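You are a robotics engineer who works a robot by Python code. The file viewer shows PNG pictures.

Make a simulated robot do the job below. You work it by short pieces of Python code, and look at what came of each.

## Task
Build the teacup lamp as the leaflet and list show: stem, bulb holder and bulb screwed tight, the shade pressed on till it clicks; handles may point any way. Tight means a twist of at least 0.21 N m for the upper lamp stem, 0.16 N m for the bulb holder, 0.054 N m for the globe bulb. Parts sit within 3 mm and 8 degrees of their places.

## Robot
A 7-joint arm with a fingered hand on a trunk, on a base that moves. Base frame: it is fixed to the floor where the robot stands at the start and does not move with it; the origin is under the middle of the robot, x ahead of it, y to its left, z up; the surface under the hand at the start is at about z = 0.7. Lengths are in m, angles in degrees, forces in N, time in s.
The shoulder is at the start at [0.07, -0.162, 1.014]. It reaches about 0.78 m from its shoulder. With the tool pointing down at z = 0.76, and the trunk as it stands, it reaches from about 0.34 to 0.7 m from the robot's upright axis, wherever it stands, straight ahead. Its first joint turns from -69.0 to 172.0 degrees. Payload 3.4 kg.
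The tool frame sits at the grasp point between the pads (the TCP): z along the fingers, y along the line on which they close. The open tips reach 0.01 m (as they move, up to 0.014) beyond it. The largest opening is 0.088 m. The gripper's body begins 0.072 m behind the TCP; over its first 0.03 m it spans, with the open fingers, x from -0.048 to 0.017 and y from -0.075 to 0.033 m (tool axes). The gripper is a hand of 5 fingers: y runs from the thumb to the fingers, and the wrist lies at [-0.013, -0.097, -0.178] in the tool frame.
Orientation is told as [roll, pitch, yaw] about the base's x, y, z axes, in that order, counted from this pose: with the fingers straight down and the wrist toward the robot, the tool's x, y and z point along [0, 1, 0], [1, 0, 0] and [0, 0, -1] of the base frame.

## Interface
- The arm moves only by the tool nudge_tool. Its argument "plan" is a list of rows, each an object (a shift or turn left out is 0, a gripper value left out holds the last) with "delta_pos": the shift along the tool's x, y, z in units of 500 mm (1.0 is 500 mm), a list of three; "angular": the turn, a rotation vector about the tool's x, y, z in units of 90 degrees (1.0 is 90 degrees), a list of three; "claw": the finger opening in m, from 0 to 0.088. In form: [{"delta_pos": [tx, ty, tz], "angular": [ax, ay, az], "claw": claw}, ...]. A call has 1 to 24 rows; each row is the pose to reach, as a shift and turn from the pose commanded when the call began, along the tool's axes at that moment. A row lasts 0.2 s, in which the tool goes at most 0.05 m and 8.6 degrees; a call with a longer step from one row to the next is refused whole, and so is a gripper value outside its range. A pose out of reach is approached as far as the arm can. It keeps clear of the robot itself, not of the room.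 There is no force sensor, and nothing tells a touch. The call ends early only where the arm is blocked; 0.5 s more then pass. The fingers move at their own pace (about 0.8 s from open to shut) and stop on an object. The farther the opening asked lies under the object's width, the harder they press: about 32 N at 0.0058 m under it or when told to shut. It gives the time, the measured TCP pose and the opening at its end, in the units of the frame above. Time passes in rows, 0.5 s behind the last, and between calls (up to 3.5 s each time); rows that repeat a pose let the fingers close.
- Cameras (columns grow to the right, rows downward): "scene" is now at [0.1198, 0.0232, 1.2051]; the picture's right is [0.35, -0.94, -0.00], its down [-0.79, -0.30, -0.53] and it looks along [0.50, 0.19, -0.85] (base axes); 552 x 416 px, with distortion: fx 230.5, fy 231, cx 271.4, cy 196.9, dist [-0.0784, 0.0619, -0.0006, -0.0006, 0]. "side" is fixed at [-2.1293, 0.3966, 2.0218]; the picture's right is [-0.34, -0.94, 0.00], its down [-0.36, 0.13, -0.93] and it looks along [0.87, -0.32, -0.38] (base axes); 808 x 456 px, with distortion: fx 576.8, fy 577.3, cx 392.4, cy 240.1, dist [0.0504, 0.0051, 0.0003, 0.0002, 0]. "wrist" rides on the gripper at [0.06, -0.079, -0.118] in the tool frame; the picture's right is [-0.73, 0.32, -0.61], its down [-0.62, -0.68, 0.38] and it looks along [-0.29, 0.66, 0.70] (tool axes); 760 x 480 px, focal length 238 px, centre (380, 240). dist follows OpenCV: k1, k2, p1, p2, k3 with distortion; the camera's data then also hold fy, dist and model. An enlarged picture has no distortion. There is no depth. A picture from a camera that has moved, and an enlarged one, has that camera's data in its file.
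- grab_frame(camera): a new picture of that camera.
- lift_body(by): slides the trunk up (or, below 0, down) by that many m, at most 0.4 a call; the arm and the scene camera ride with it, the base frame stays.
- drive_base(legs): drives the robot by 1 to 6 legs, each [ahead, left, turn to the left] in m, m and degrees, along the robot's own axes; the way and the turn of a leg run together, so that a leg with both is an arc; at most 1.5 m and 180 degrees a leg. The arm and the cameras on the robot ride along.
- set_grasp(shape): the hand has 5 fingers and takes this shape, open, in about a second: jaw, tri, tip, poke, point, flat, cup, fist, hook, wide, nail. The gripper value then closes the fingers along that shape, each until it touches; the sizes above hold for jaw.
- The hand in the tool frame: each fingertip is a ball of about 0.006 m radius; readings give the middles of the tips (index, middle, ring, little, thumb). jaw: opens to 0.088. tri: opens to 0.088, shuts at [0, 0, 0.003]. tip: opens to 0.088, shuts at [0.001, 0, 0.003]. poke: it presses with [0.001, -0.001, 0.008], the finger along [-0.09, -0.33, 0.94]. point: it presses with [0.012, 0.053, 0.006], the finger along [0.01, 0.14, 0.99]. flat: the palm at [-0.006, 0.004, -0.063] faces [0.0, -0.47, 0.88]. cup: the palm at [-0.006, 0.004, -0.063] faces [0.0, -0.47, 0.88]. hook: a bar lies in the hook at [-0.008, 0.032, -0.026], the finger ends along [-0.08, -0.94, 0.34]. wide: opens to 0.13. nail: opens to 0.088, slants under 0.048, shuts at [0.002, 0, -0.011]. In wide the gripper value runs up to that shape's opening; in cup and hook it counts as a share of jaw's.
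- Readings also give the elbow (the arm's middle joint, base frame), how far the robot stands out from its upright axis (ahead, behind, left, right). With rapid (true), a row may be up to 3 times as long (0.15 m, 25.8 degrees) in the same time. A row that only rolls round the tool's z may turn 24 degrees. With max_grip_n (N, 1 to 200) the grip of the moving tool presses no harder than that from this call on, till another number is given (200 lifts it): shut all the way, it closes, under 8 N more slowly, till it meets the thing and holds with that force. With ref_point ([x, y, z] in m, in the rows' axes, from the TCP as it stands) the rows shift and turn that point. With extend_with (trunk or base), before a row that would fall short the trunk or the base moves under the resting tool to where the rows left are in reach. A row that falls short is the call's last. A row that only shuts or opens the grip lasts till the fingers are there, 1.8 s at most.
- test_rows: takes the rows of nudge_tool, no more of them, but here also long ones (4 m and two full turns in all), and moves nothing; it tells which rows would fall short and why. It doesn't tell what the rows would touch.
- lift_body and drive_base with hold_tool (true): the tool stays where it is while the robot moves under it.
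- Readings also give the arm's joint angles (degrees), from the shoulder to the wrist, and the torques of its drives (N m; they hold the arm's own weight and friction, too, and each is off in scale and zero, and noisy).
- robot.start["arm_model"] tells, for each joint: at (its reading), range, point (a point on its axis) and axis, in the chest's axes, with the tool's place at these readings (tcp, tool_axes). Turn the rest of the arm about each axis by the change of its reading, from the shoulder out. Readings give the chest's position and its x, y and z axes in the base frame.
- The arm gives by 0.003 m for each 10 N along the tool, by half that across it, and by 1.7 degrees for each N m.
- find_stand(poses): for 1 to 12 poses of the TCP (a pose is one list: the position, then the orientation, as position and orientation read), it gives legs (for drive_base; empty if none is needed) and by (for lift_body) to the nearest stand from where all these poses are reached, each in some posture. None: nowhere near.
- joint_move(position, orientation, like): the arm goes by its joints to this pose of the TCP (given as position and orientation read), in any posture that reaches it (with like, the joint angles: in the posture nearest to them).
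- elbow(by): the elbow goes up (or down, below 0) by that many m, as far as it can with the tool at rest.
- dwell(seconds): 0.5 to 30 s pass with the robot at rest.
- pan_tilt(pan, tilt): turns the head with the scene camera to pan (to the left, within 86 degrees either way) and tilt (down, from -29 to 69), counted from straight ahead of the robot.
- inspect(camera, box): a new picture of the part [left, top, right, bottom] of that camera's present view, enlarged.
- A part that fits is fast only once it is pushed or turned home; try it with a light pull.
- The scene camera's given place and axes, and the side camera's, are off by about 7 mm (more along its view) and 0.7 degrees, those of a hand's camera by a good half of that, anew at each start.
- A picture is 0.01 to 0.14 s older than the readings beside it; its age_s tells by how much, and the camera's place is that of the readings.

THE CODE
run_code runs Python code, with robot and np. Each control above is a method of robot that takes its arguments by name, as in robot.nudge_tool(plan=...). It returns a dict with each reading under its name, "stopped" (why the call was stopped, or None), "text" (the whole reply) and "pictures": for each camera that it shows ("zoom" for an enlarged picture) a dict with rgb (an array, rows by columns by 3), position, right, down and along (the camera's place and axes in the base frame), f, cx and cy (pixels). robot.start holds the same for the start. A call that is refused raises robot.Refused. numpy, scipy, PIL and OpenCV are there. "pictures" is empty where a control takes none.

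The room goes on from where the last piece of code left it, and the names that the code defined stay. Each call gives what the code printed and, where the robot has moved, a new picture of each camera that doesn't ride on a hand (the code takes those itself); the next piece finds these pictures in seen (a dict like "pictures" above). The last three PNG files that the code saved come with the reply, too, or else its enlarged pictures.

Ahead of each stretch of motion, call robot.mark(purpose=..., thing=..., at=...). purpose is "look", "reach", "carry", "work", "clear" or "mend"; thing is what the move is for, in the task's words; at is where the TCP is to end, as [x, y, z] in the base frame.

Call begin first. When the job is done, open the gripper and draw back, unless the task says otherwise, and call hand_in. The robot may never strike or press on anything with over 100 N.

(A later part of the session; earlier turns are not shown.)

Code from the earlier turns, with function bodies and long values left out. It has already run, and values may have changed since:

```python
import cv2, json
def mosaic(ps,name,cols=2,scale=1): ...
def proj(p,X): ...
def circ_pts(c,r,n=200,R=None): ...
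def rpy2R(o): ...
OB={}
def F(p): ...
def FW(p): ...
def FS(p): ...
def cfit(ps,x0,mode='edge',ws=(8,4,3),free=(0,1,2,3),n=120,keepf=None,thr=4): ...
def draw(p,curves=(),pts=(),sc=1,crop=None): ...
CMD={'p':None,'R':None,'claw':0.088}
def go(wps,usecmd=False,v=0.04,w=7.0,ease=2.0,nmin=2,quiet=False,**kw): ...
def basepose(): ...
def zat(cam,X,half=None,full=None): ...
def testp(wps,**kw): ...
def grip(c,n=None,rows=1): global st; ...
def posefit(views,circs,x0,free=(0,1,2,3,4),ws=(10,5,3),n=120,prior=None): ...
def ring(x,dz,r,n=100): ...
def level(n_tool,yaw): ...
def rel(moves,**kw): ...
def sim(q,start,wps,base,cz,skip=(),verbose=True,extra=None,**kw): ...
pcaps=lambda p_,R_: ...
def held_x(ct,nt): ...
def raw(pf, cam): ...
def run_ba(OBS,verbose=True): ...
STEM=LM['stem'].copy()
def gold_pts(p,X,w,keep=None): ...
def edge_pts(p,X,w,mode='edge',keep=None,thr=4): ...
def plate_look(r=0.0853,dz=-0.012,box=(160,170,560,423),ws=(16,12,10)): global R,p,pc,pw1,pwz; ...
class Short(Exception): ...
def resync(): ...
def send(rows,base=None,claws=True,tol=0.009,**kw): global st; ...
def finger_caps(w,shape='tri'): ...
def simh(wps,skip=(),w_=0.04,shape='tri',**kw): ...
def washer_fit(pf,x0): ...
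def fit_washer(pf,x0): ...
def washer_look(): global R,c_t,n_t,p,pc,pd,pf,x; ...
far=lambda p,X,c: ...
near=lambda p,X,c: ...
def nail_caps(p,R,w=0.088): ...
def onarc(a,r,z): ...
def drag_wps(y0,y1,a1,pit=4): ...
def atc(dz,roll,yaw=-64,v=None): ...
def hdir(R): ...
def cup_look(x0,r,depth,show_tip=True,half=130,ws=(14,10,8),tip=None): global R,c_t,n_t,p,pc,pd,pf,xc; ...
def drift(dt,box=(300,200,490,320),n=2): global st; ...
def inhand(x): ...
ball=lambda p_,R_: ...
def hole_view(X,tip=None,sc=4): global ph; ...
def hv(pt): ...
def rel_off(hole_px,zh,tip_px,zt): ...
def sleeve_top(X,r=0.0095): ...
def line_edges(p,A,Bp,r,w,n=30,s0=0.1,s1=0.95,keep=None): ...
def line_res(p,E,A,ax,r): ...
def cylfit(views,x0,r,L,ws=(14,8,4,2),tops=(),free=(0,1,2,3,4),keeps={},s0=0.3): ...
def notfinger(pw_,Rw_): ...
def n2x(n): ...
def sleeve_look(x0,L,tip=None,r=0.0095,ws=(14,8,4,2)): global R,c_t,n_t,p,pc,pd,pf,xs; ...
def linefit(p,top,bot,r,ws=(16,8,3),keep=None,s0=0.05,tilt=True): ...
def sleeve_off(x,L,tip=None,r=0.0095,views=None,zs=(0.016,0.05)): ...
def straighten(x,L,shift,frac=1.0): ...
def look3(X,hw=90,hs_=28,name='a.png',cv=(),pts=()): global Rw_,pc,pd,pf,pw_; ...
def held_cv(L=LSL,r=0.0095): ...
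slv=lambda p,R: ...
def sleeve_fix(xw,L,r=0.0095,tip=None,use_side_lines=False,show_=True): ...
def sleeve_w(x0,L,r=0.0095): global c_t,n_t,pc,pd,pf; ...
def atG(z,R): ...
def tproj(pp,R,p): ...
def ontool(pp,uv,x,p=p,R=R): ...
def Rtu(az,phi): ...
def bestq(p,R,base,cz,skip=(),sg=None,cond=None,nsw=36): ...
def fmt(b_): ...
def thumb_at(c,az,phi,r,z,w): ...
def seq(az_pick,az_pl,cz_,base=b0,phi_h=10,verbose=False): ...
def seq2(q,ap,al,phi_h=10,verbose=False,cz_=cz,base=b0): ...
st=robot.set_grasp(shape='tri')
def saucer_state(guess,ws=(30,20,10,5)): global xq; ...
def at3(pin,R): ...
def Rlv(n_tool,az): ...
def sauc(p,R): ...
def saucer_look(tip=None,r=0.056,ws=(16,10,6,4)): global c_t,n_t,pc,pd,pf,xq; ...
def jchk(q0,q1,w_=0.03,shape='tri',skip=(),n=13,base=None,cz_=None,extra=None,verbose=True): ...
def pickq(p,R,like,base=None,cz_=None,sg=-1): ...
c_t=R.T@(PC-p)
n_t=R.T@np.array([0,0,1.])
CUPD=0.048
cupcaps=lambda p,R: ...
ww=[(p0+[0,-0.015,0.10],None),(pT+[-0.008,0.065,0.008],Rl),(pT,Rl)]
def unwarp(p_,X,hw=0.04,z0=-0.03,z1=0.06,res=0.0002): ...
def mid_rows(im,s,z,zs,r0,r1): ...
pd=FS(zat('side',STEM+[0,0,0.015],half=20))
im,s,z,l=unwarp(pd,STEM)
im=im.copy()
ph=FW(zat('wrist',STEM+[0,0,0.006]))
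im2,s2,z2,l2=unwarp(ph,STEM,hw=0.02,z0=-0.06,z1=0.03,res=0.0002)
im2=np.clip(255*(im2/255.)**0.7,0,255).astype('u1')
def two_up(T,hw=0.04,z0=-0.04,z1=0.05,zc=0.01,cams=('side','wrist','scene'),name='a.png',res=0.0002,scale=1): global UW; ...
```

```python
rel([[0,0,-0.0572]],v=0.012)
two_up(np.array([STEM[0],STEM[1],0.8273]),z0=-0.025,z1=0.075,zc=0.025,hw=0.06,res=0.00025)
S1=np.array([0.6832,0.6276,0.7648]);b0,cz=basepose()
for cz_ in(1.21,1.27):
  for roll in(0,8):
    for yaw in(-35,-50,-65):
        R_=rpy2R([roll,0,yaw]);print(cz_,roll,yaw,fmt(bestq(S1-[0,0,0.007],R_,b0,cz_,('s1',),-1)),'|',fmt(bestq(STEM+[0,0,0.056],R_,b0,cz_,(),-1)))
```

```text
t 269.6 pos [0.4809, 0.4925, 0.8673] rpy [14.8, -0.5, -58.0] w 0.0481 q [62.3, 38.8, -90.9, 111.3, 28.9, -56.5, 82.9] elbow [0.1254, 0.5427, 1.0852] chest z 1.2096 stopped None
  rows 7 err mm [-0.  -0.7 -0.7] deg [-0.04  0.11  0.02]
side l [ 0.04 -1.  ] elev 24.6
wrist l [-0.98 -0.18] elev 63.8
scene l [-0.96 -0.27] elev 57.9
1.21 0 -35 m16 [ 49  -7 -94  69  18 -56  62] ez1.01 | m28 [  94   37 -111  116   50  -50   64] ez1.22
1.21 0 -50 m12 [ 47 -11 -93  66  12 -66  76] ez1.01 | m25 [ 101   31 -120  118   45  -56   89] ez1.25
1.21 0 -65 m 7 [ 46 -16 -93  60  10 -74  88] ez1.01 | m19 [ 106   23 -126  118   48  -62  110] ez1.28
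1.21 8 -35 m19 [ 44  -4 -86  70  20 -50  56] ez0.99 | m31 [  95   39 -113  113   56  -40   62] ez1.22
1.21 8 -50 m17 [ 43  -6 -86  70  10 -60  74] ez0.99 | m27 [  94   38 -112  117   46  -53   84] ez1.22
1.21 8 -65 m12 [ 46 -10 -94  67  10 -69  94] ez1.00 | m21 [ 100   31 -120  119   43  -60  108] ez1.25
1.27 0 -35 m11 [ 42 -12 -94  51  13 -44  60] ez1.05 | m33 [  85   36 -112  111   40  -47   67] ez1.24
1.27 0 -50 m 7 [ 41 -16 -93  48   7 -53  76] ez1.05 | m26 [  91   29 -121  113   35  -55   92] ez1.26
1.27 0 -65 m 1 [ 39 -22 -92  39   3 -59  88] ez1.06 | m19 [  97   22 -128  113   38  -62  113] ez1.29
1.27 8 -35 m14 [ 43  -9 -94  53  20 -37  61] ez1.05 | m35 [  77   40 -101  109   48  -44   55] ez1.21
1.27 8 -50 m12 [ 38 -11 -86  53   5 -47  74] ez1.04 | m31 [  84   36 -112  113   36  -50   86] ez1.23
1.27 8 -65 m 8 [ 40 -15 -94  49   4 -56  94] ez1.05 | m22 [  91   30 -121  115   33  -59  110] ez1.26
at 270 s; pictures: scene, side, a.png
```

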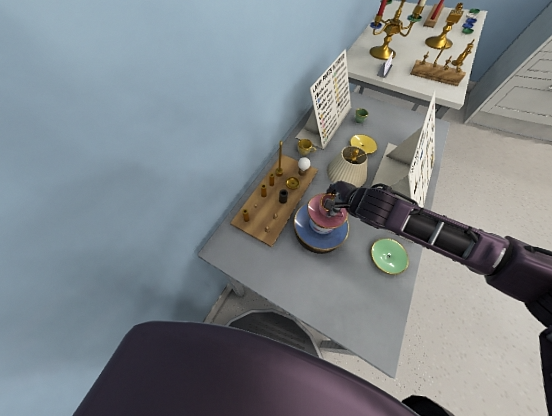

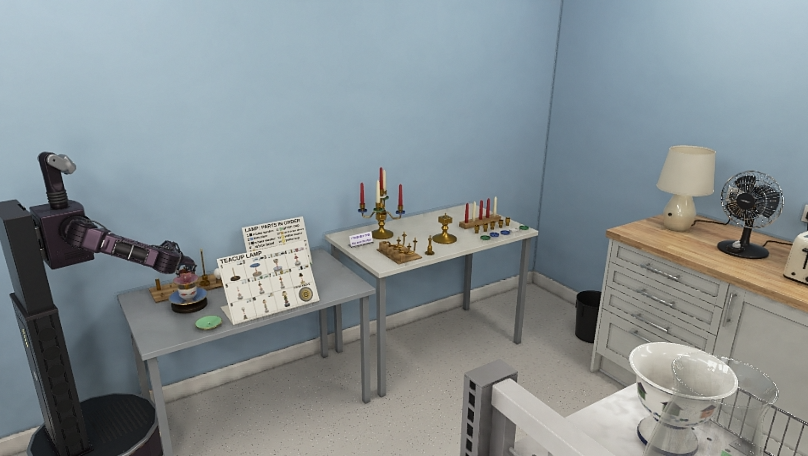

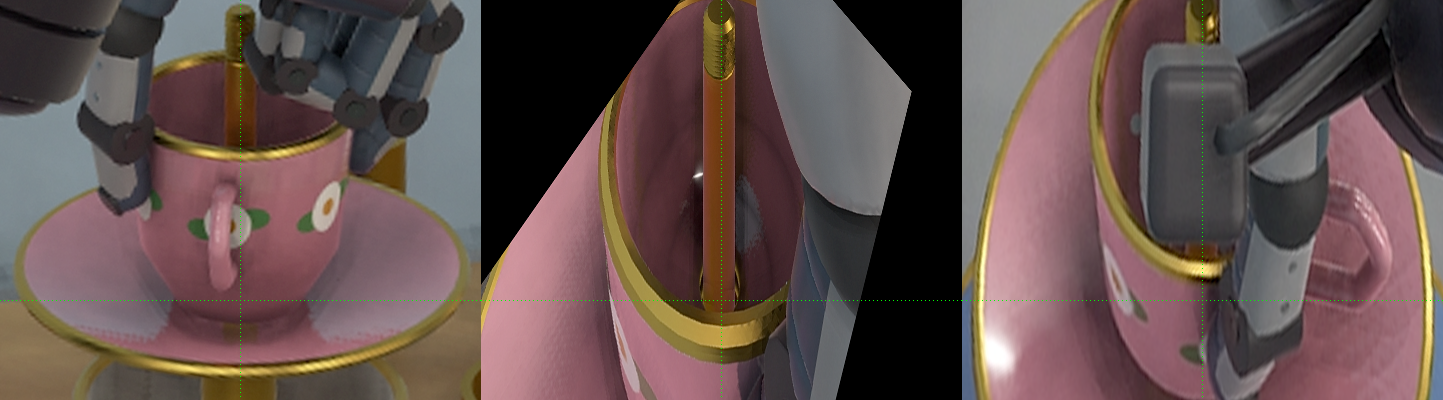

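```python
OB['pcup']=np.vstack([circ_pts(np.array([STEM[0],STEM[1],z_]),0.0295,30) for z_ in(0.85,0.865,0.878)]+[np.array([[STEM[0]-r_,STEM[1]+0.003,z_] for r_ in(0.035,0.045,0.052) for z_ in(0.85,0.862,0.872)])])
Rs1=rpy2R([2,0,-40]);pg=S1-Rs1@[0,0,-0.0068]
p0=CMD['p']+[0,0,-0.0008];R0c=CMD['R']
ww=[(p0+[-0.004,0,0.06],R0c,0.072),(p0+[0.06,0.05,0.065],rpy2R([10,0,-50]),0.06),(pg+[-0.015,-0.005,0.09],Rs1,0.036),(pg+[0,0,0.024],Rs1,0.036)]
r=simh([(p0,R0c)]+ww[:1],w_=0.072,skip=('pcup',));r=sim(r['q'],r['end'],ww[1:],*basepose(),extra=finger_caps(0.05))
if r['hand'][0]>0.005 and r['err']<0.001:
    rel([[0,0,-0.0008]],nmin=1,ease=0.5,quiet=True)
    robot.mark(purpose='clear',thing='pink cup',at=[float(x) for x in ww[0][0]])
    grip(0.072,13)
    robot.mark(purpose='reach',thing='short brass sleeve',at=[float(x) for x in pg])
    go(ww,usecmd=True,v=0.035)
    x,pf,pw_,Rw_=sleeve_top(S1);print('sleeve in wrist cam',(x[:3]-S1)*1e3,cfit.err,'cam-cmd',(pw_-CMD['p'])*1e3,st['fingertips'])
    X=np.array([STEM[0],STEM[1],0.876]);pc=F(zat('scene',X));pd=FS(zat('side',X,half=30))
    xq=posefit([pc,pd],[(None,0,0.0273,'gold2',None)],np.r_[X,0,0],ws=(12,8,6,4));print('cup',xq[:3],np.degrees(xq[3:]),posefit.err)
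    mosaic([draw(pf,[circ_pts(S1,0.0095,40),circ_pts(x[:3],0.0095,40)]),draw(pd,[ring(xq,0,0.0273)],pts=[STEM]),draw(pc,[ring(xq,0,0.0273)])],'a.png')
```

```text
q [ 69  42 -89 118  37 -61  81] margin 20 err 0.000 |q6|min 56 dq 3 ez 1.09 arm 0.130 lamp hand 0.018 lamp rows 4
q [  58   -7 -103   74   24  -59   77] margin 10 err 0.000 |q6|min 59 dq 7 ez 1.04 arm 0.096 wall hand 0.020 s1 rows 11
grip w 0.0732 tips [[0.0071, 0.0422, 0.004], [-0.0073, 0.0411, 0.0037], [-0.0207, -0.0057, -0.0491], [-0.0297, -0.0071, -0.0531], [0.0004, -0.0423, 0.0032]] stopped None
t 275.2 pos [0.6815, 0.6278, 0.7817] rpy [2.2, -0.1, -40.1] w 0.0341 q [50.6, -6.6, -93.1, 73.7, 18.2, -61.9, 68.4] elbow [0.3433, 0.6244, 1.0178] chest z 1.2104 stopped None
  rows 13 err mm [-1.5  0.4  0. ] deg [ 0.12 -0.2  -0.1 ]
sleeve in wrist cam [-0.6111 -0.4936 -0.879 ] (0.12045361106119326, 112) cam-cmd [-1.227   0.7312  0.3873] [[0.0071, 0.0239, 0.0029], [-0.0064, 0.0242, 0.0041], [-0.0216, -0.0058, -0.047], [-0.0304, -0.0073, -0.0515], [0.0007, -0.0235, 0.0031]]
cup [0.4833 0.4912 0.8742] [ 0.925 -0.872] (0.14, 25)
at 275 s; pictures: scene, side, a.png
```

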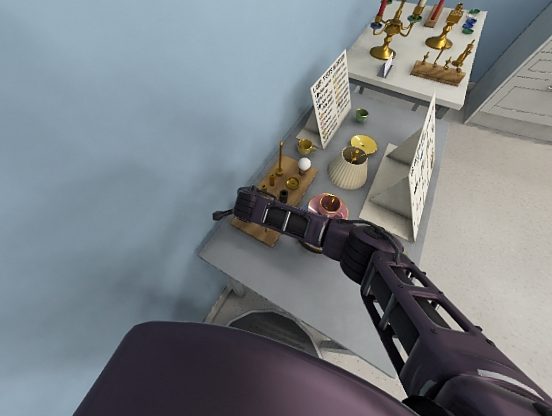

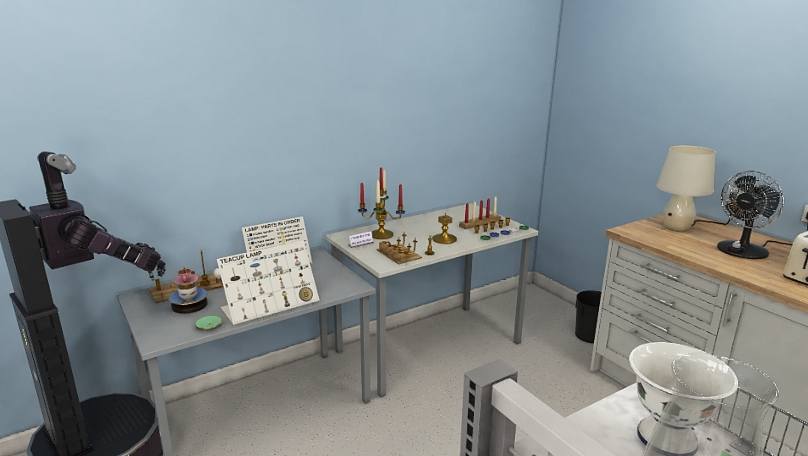

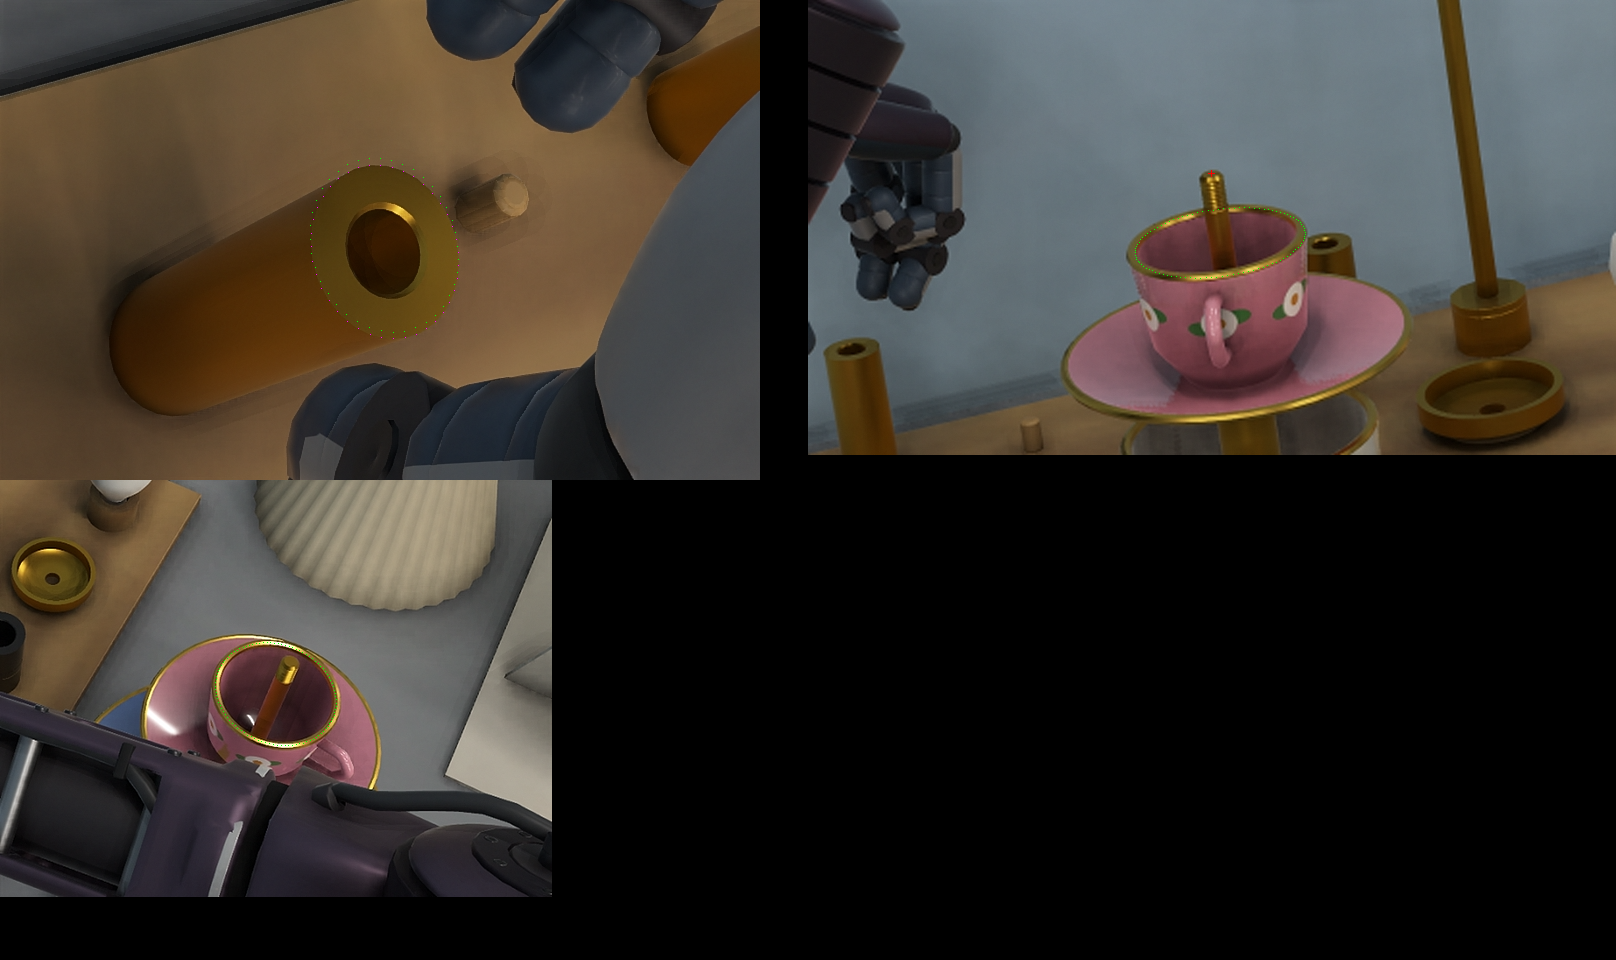

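```python
def grasp_shift(X_cam,pw_,Rw_,ct):
    """shift of the commanded pose that puts the seen point at ct in the tool frame"""
    return X_cam-(pw_+Rw_@np.array(ct))
sh=grasp_shift(x[:3],pw_,Rw_,[0.0003,0.0012,-0.0068]);print(sh*1e3)
rel([[sh[0],sh[1],-0.008],sh],v=0.01)
grip(0.0135,12)
LSS=0.056
xw=sleeve_w(np.r_[S1,0,0],LSS)
mosaic([draw(pf,[ring(xw,0,0.0095,50),ring(xw,-LSS,0.0095,50)]),draw(pd,[ring(xw,0,0.0095,50),ring(xw,-LSS,0.0095,50)])],'a.png')
```

```text
[ -0.4719  -0.663  -25.2779]
t 276.5 pos [0.6831, 0.6272, 0.757] rpy [2.2, -0.1, -40.1] w 0.0341 q [48.2, -7.9, -93.8, 67.9, 16.3, -57.4, 68.1] elbow [0.3456, 0.6375, 1.0059] chest z 1.2104 stopped None
  rows 5 err mm [-0.2  0.1  0.4] deg [ 0.13 -0.21 -0.1 ]
grip w 0.014 tips [[0.008, 0.0119, 0.0027], [-0.0084, 0.0118, 0.0029], [-0.0212, -0.0059, -0.0494], [-0.03, -0.0068, -0.0534], [0.0005, -0.0133, 0.002]] stopped None
wrist top [0.6828 0.6255 0.7645] tilt [0.9 0.2] (0.15, 99) c_t [-0.0002  0.0013 -0.0073] n_t [ 0.0295  0.0129 -0.9995] [[0.008, 0.0119, 0.0027], [-0.0084, 0.0118, 0.0029], [0.0005, -0.0133, 0.002]]
at 278 s; pictures: scene, side, a.png
```

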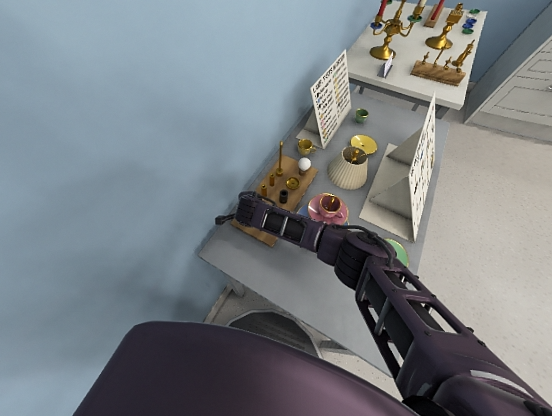

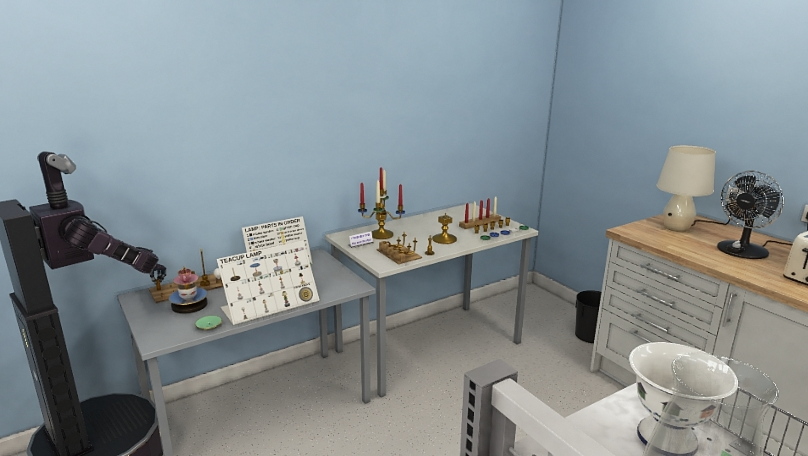

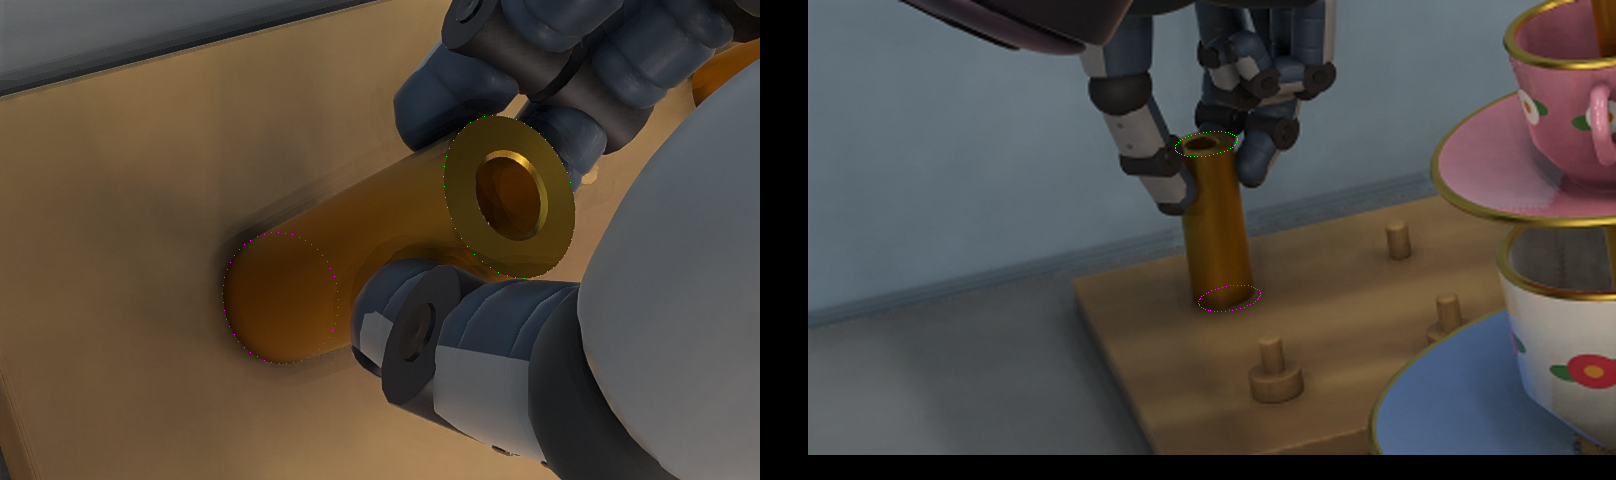

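```python
robot.mark(purpose='carry',thing='short brass sleeve',at=[float(STEM[0]),float(STEM[1]),0.881])
rel([[0,0,0.024]],v=0.01)
xw=sleeve_w(held_x(c_t,n_t),LSS)
Rl=level(n_t,-40);pT=STEM+[0,0,LSS+0.006]-Rl@c_t;p0=CMD['p']
slv=lambda p,R:finger_caps(0.015)(p,R)+[(p+R@c_t,p+R@(c_t-n_t*(LSS-0.0095)),0.0095)]
ww=[(p0+[-0.04,-0.03,0.10],None),(pT+[0.05,0.035,0.008],Rl),(pT,Rl)]
r=sim(st['joint angles'],(CMD['p'],CMD['R']),ww,*basepose(),extra=slv,skip=('s1',),v=0.035);testp(ww)
```

```text
t 279.4 pos [0.6824, 0.6291, 0.7816] rpy [2.2, -0.1, -40.1] w 0.0136 q [49.9, -6.6, -92.3, 73.5, 17.6, -61.9, 67.6] elbow [0.345, 0.624, 1.0147] chest z 1.2104 stopped None
  rows 5 err mm [-0.8  1.5  0.9] deg [ 0.11 -0.24 -0.1 ]
wrist top [0.682  0.6265 0.7884] tilt [ 1.1 -0.1] (0.17, 99) c_t [-0.0008  0.0012 -0.0068] n_t [ 0.0238  0.013  -0.9996] [[0.007, 0.011, 0.0033], [-0.0084, 0.0118, 0.0029], [-0.0009, -0.0142, 0.0019]]
q [ 65  38 -76 117  44 -71  51] margin 4 err 0.000 |q6|min 62 dq 7 ez 1.02 arm 0.099 wall hand 0.003 lamp rows 12
every row is in reach
fingertips at the last pose, as now bent (base frame): [[0.497, 0.489, 0.953], [0.488, 0.477, 0.953], [0.467, 0.476, 1.01], [0.459, 0.47, 1.014], [0.473, 0.499, 0.953]]
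at 279 s; pictures: scene, side, 1168_zoom.png, 1170_zoom.png, 1172_zoom.png
```

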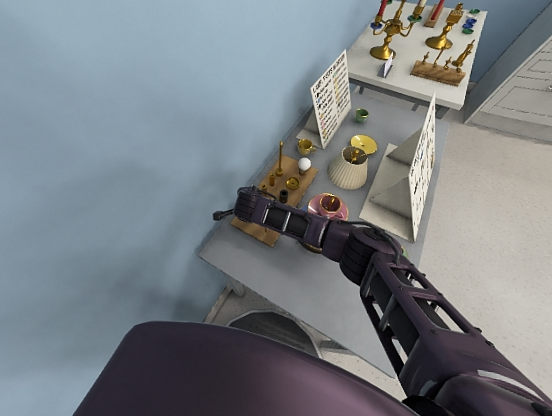

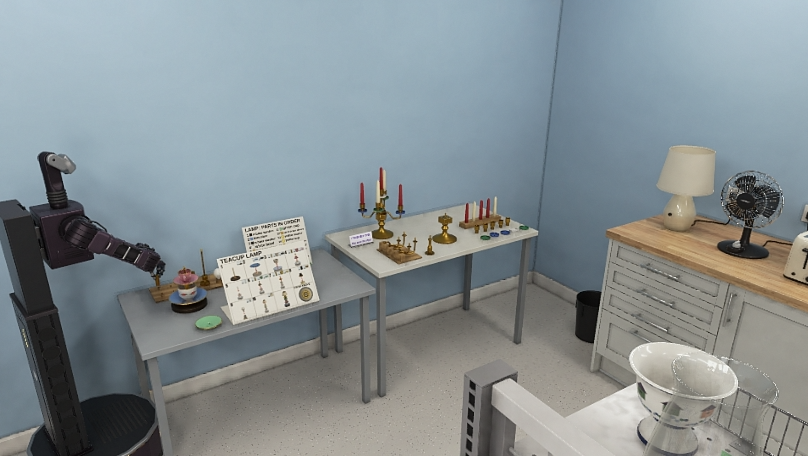

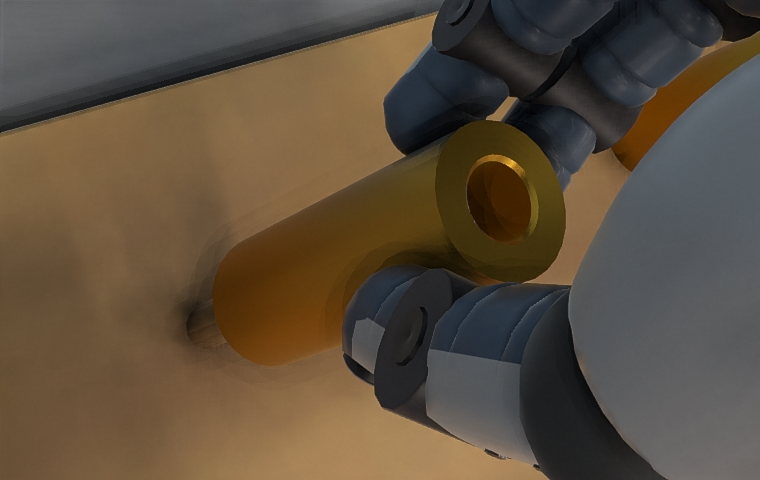

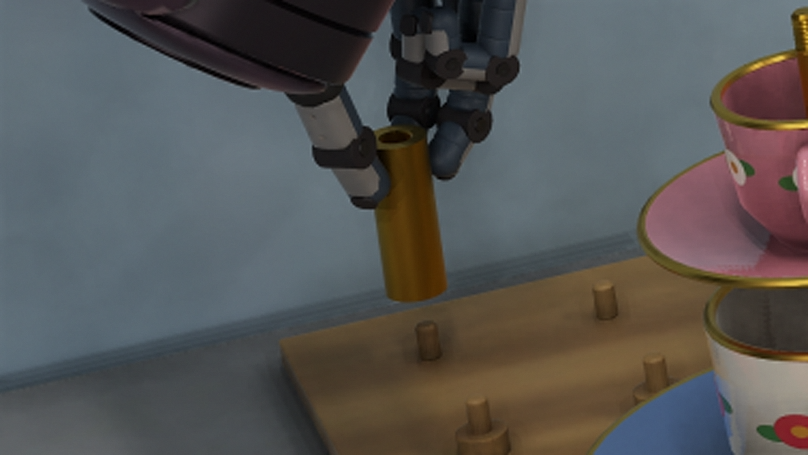

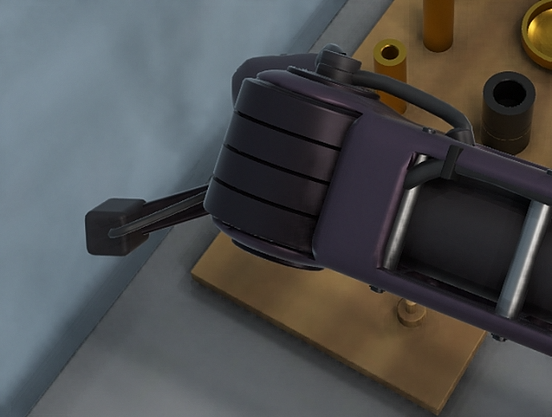

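```python
go(ww,usecmd=True,v=0.04)
xs_=sleeve_look(held_x(c_t,n_t),LSS)
try: o=sleeve_off(xs_[1],LSS,zs=(0.014,0.026))
except Exception as e: print('fail',e)
two_up(STEM,name='b.png',zc=0.025,z0=-0.03,z1=0.07,hw=0.03)
```

```text
t 283.0 pos [0.4816, 0.4948, 0.9556] rpy [1.4, -0.4, -40.2] w 0.0135 q [80.3, 38.2, -94.4, 117.9, 46.1, -62.9, 63.0] elbow [0.142, 0.5176, 1.1606] chest z 1.2097 stopped None
  rows 11 err mm [-0.9  2.4  0. ] deg [ 0.25  0.22 -0.22]
wrist top [0.481  0.4938 0.9612] tilt [ 1.2 -0.4] bottom-tip [-1.1  4.1  5. ] (0.19, 105)
all top [0.4807 0.4946 0.9622] tilt [ 0.8 -0.7] bottom-tip [-1.2  4.5  6. ] (0.48, 227)
fixed top [0.4824 0.4944 0.9626] tilt [ 1.1 -0.4] bottom-tip [0.2 4.6 6.5] (0.38, 140)
c_t [-0.0006  0.0006 -0.006 ] n_t [ 0.0043  0.0152 -0.9999] [[0.0077, 0.0124, 0.0027], [-0.0075, 0.0125, 0.0041], [-0.0005, -0.0152, 0.0032]]
wrist dir [-0.98 -0.21  0.  ] stem 1.2 (0.33, 60) sleeve [-0.  0.] (0.15, 42) off -1.0
side dir [ 0.04 -1.    0.  ] stem 0.1 (0.66, 60) sleeve [ 0.2 -0.2] (0.45, 60) off -4.8
scene dir [-0.96 -0.27  0.  ] stem -0.4 (0.25, 60) sleeve [-1.7 -1.3] (0.33, 46) off -1.0
offset [-0.182  4.835] res [ 0.1163  0.0071 -0.1177]
side l [ 0.04 -1.  ] elev 23.2
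wrist l [-0.98 -0.21] elev 60.3
scene l [-0.96 -0.27] elev 54.3
at 283 s; pictures: scene, side, a.png, b.png
```

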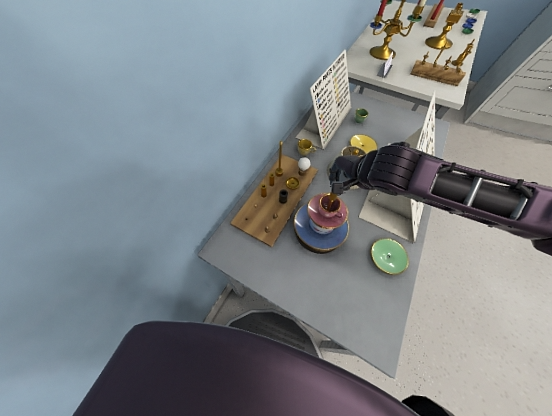

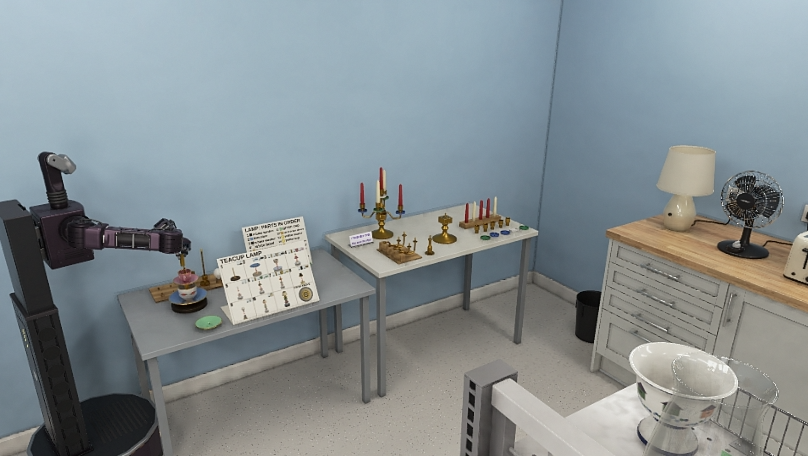

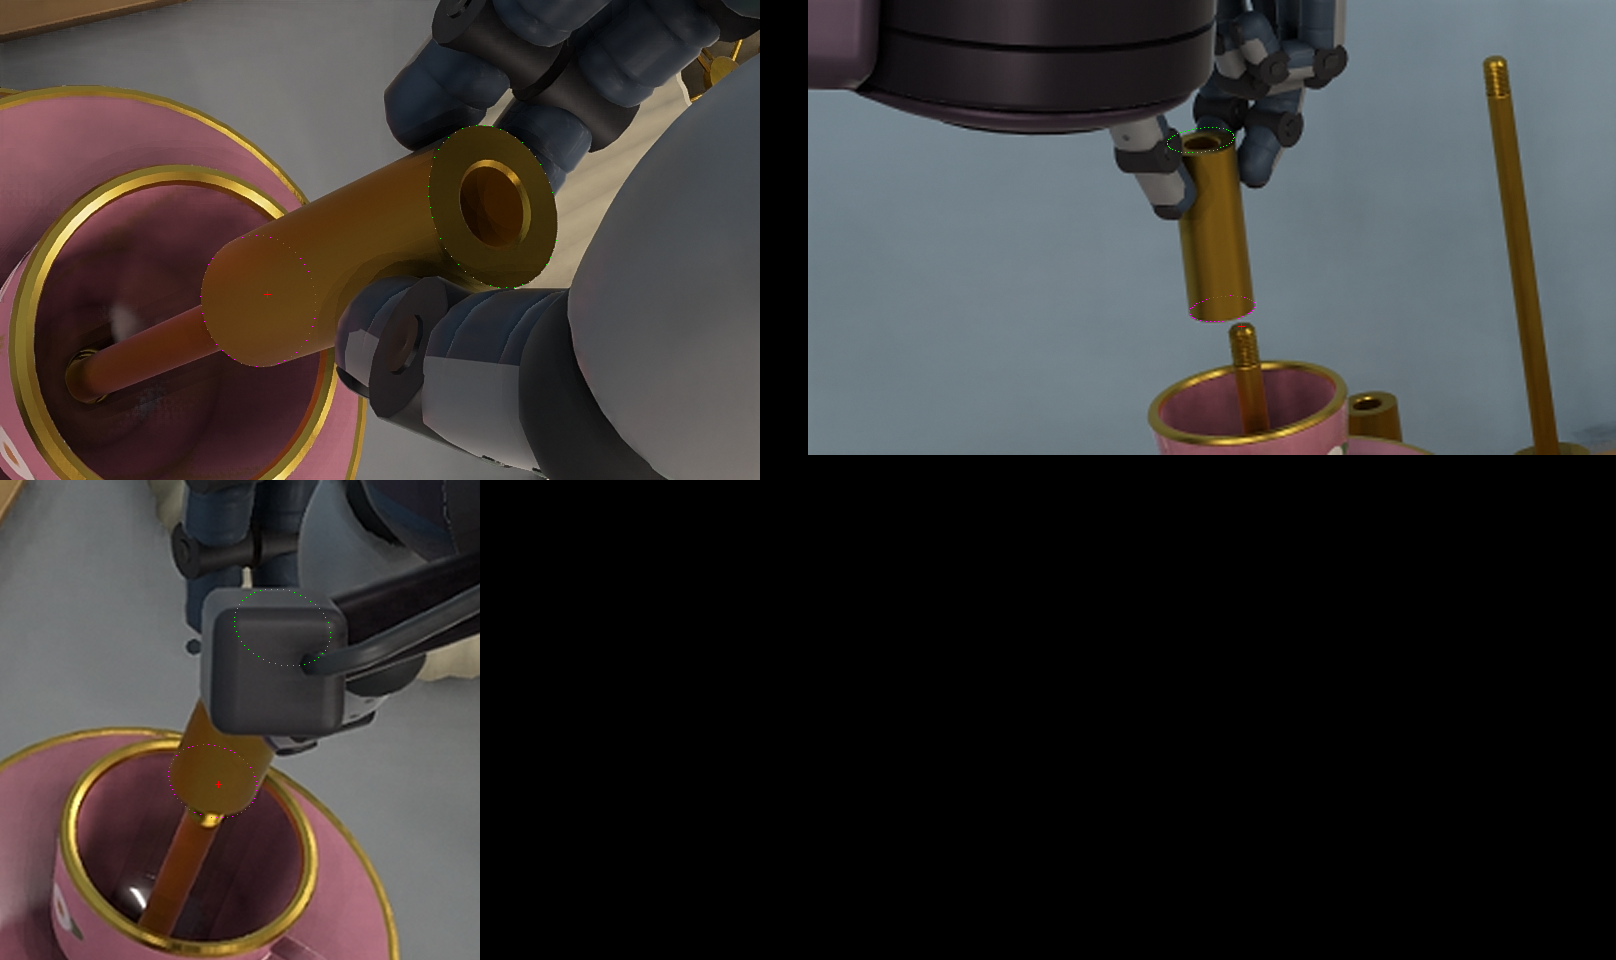

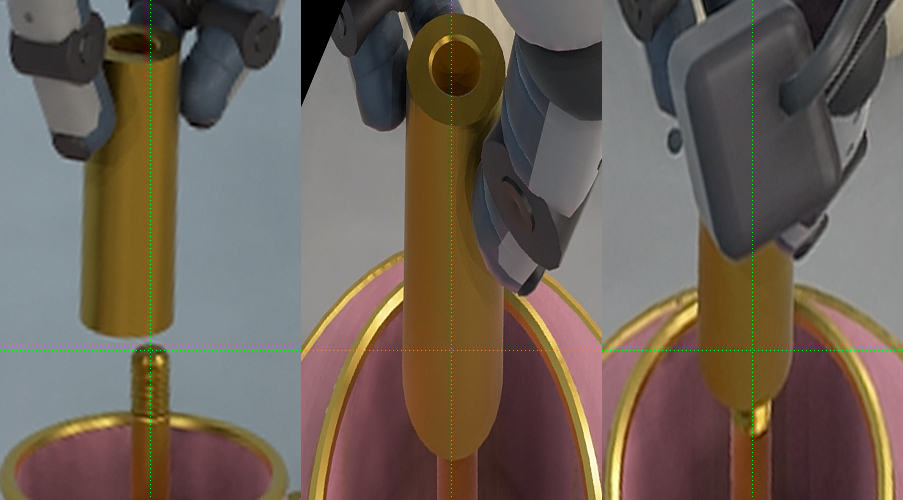

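```python
xa=xs_[2].copy();p1,R1=straighten(xa,LSS,[-o[0],-o[1],-0.003])
go([(p1,R1)],usecmd=True,v=0.01,ease=1.0)
xs_=sleeve_look(held_x(c_t,n_t),LSS);o=sleeve_off(xs_[1],LSS,zs=(0.014,0.026))
```

```text
t 283.9 pos [0.4828, 0.4903, 0.9522] rpy [0.4, -1.3, -40.2] w 0.0139 q [79.9, 38.0, -94.7, 117.6, 44.4, -62.9, 63.1] elbow [0.1408, 0.5164, 1.163] chest z 1.2097 stopped None
  rows 2 err mm [0.5 2.1 0.1] deg [ 0.06 -0.22 -0.24]
wrist top [0.4847 0.4903 0.9594] tilt [-1.   2.4] bottom-tip [-0.2 -1.5  3.3] (0.16, 105)
all top [0.4845 0.4909 0.9601] tilt [-1.3  2.3] bottom-tip [-0.3 -1.2  4. ] (0.48, 236)
fixed top [0.4834 0.4908 0.9607] tilt [-1.4  1.2] bottom-tip [-0.3 -1.4  4.6] (0.46, 131)
c_t [ 0.0003  0.0012 -0.0065] n_t [ 0.0502  0.0432 -0.9978] [[0.0082, 0.0112, 0.0029], [-0.0063, 0.0108, 0.0028], [0.0007, -0.0141, 0.0021]]
wrist dir [-0.98 -0.19  0.  ] stem -0.8 (0.33, 60) sleeve [-0.  0.] (0.18, 39) off 1.3
side dir [ 0.04 -1.    0.  ] stem 0.1 (0.7, 60) sleeve [ 0.2 -0. ] (0.46, 59) off 1.2
scene dir [-0.96 -0.27  0.  ] stem -0.4 (0.29, 60) sleeve [-1.2  1.2] (0.65, 41) off 2.2
offset [-1.5115 -1.2434] res [ 0.378   0.0317 -0.3841]
at 284 s; pictures: scene, side, a.png
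```

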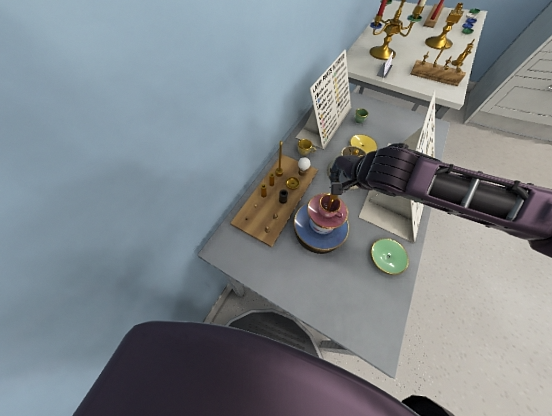

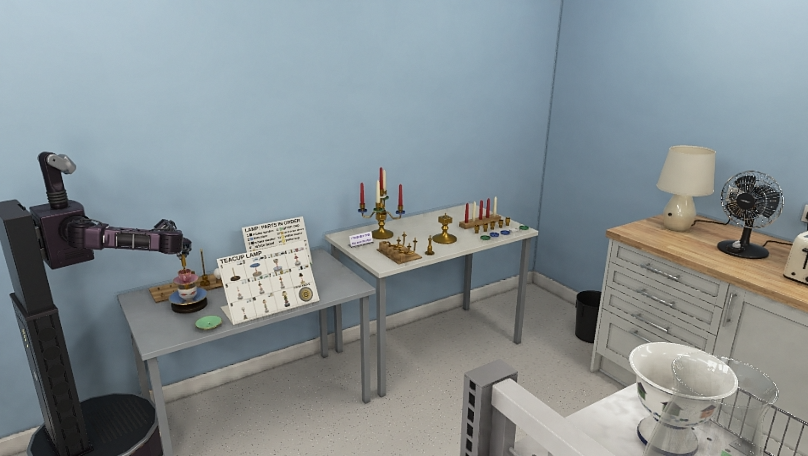

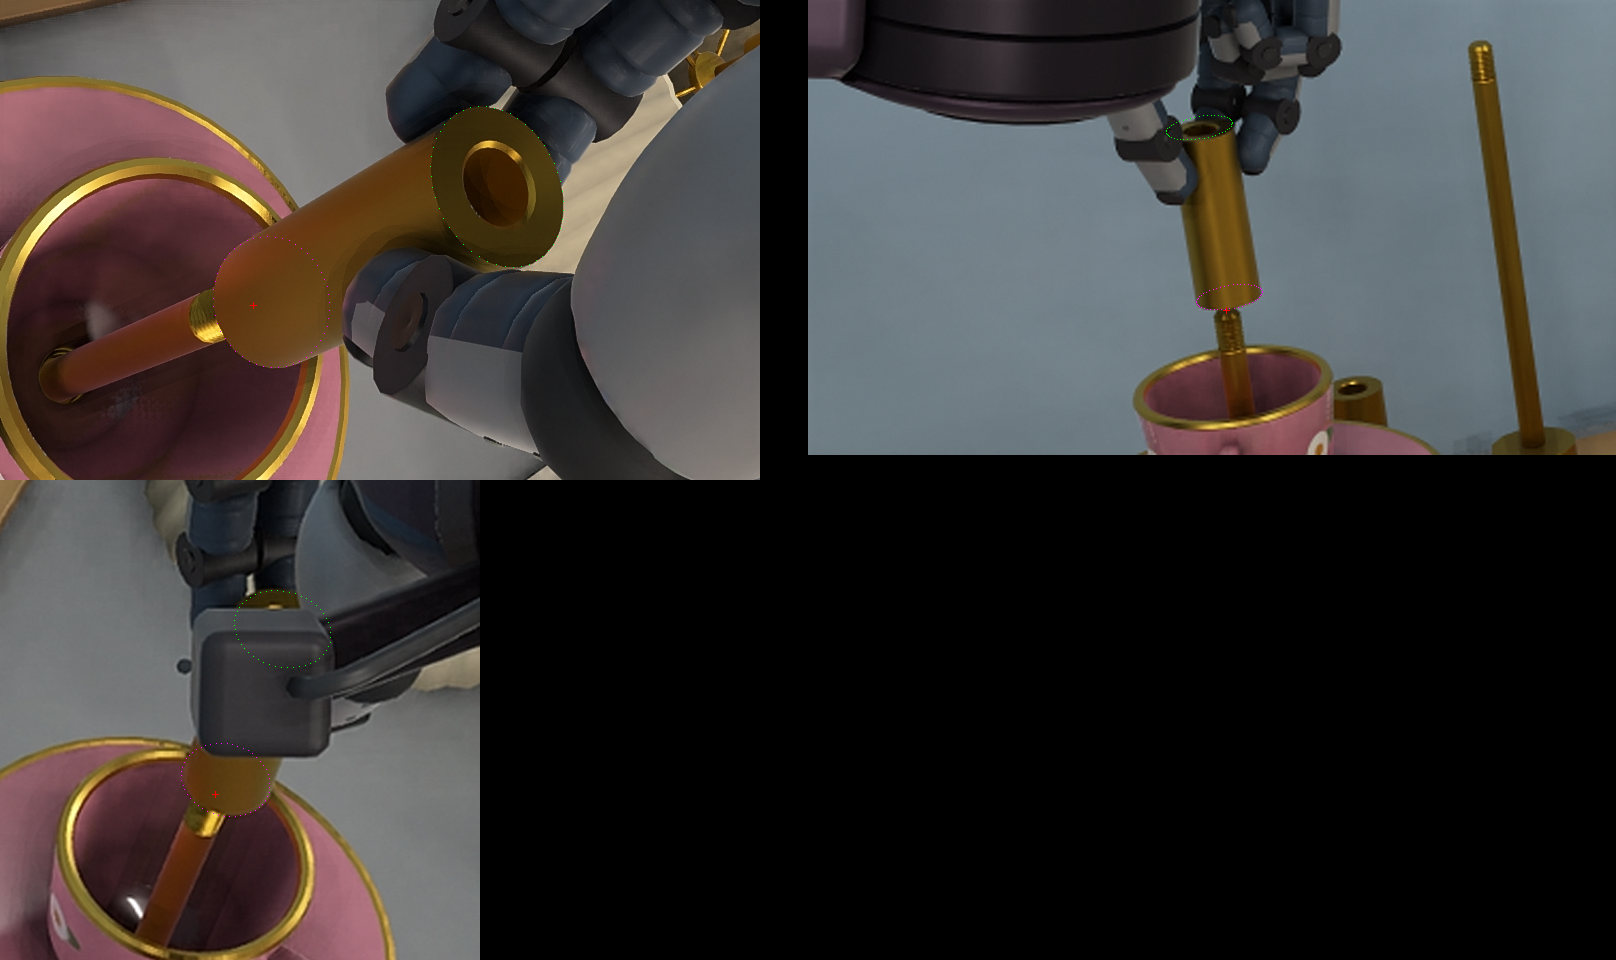

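```python
go([(CMD['p']+[0.0007,0.0008,-0.002],None),(CMD['p']+[0.0007,0.0008,-0.011],None)],usecmd=True,v=0.005,ease=1.0)
xs_=sleeve_look(held_x(c_t,n_t),LSS)
```

```text
t 285.3 pos [0.4833, 0.489, 0.9432] rpy [0.4, -1.3, -40.2] w 0.0134 q [78.6, 37.7, -95.0, 116.7, 42.8, -62.1, 63.1] elbow [0.1409, 0.5185, 1.1561] chest z 1.2097 stopped None
  rows 4 err mm [-0.3  1.   2. ] deg [ 0.01 -0.24 -0.2 ]
wrist top [0.4808 0.4979 0.9564] tilt [-8.8  0.5] bottom-tip [-2.1 -1.5  0.8] (0.37, 75)
all top [0.4812 0.497  0.9554] tilt [-8.4  0.8] bottom-tip [-2.1 -2.1 -0.2] (0.51, 142)
fixed top [0.4802 0.4947 0.9564] tilt [-7.3 -1.5] bottom-tip [-0.8 -3.3  0.7] (0.53, 100)
c_t [ 0.0037 -0.0056 -0.0128] n_t [ 0.1304 -0.0691 -0.989 ] [[0.0071, 0.0107, 0.0029], [-0.0067, 0.0121, 0.0026], [-0.0001, -0.0147, 0.0019]]
at 285 s; pictures: scene, side, a.png
```

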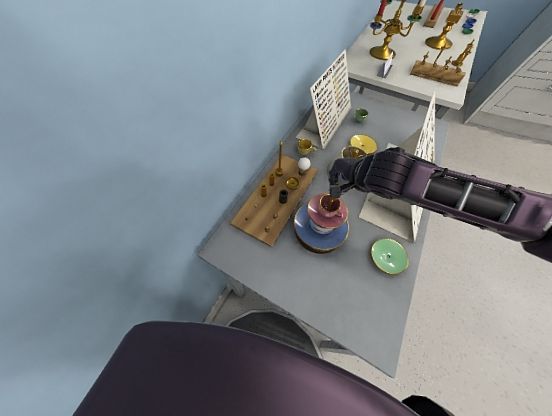

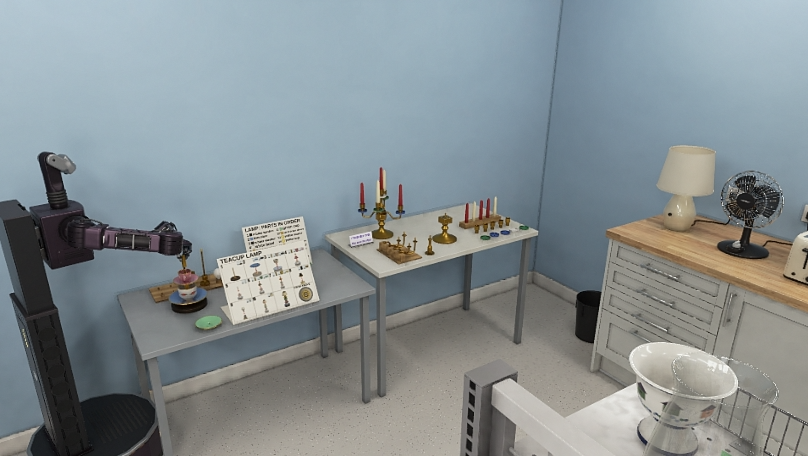

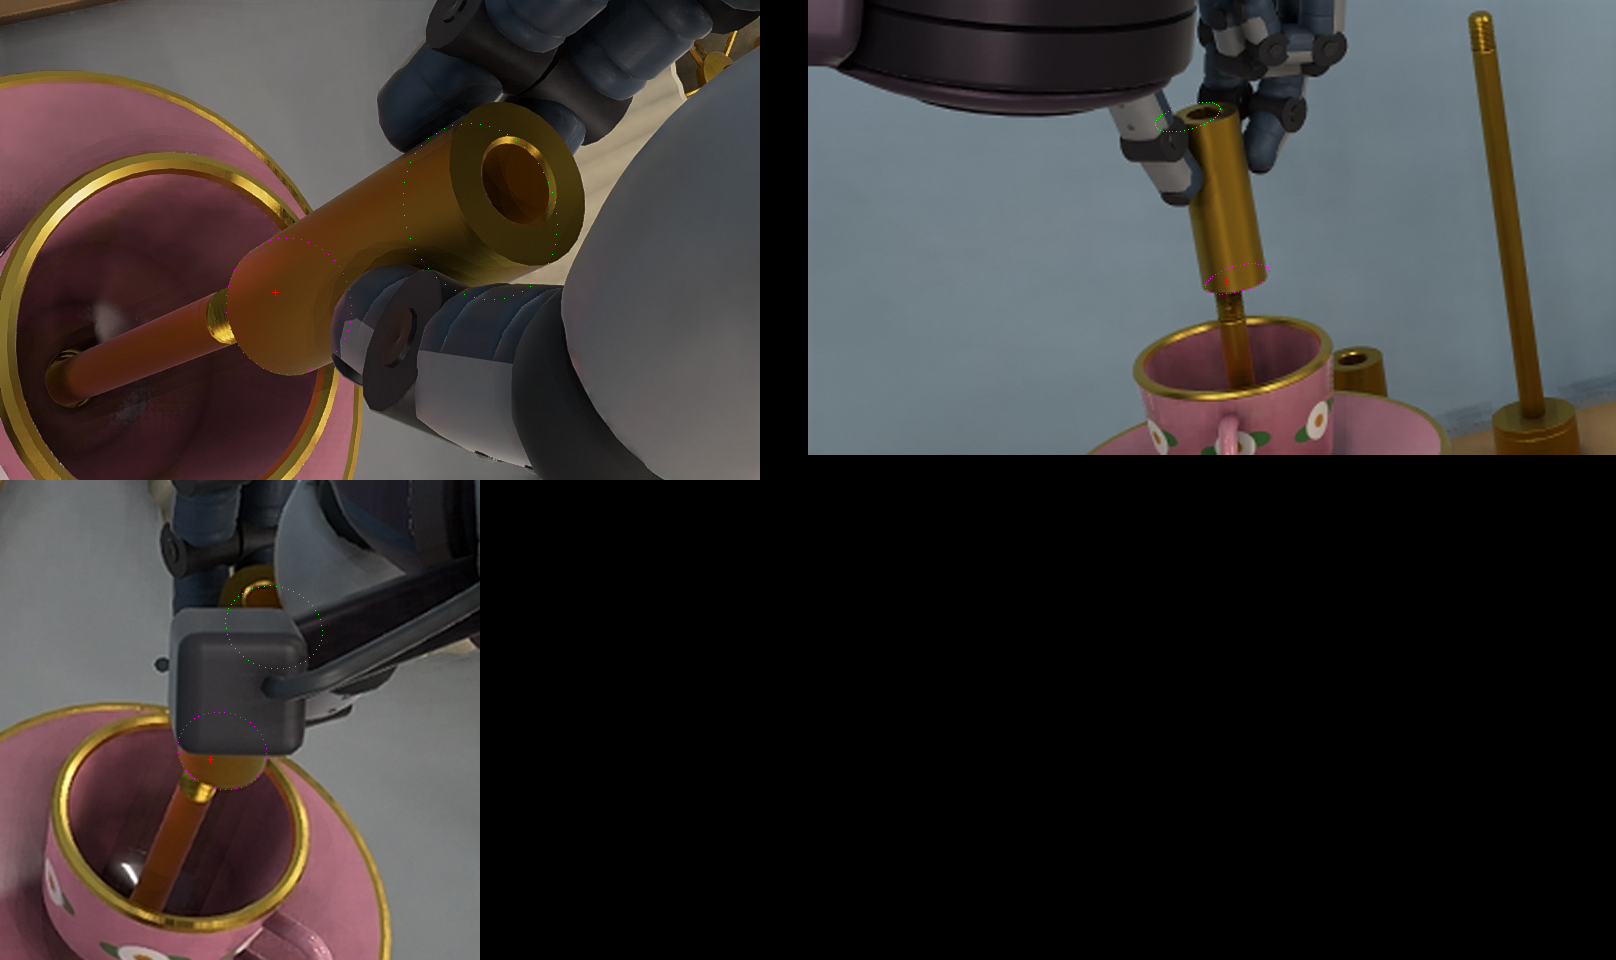

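```python
x0=np.array([STEM[0]+0.001,STEM[1],0.956,np.radians(-3),np.radians(3)])
xs_=sleeve_look(x0,LSS)
try: o=sleeve_off(xs_[1],LSS,zs=(0.014,0.026))
except Exception as e: print(e)
two_up(STEM,name='b.png',zc=0.025,z0=-0.03,z1=0.07,hw=0.02,res=0.000125)
```

```text
wrist top [0.4836 0.4908 0.9554] tilt [-1.8  3.3] bottom-tip [-2.1 -1.9 -0.7] (0.13, 95)
all top [0.4839 0.4899 0.9544] tilt [-1.5  3.4] bottom-tip [-2.  -2.4 -1.7] (0.4, 177)
fixed top [0.4828 0.4902 0.9565] tilt [-1.9  1.2] bottom-tip [-0.9 -2.5  0.4] (0.41, 111)
c_t [-0.      0.0011 -0.0116] n_t [ 0.069   0.0472 -0.9965] [[0.0071, 0.0107, 0.0029], [-0.0067, 0.0121, 0.0026], [-0.0001, -0.0147, 0.0019]]
wrist dir [-0.98 -0.2   0.  ] stem 0.6 (0.59, 60) sleeve [ 0.  -0.1] (0.16, 36) off 1.8
side dir [ 0.04 -1.    0.  ] stem 0.0 (0.75, 60) sleeve [-0.   0.1] (0.46, 56) off 2.4
scene dir [-0.96 -0.27  0.  ] stem -0.3 (0.22, 60) sleeve [ 0.1 -0.9] (0.51, 22) off 2.0
offset [-1.3799 -2.4704] res [ 0.0308  0.0024 -0.0313]
side l [ 0.04 -1.  ] elev 23.2
wrist l [-0.98 -0.2 ] elev 58.5
scene l [-0.96 -0.27] elev 54.3
at 285 s; pictures: a.png, b.png
```

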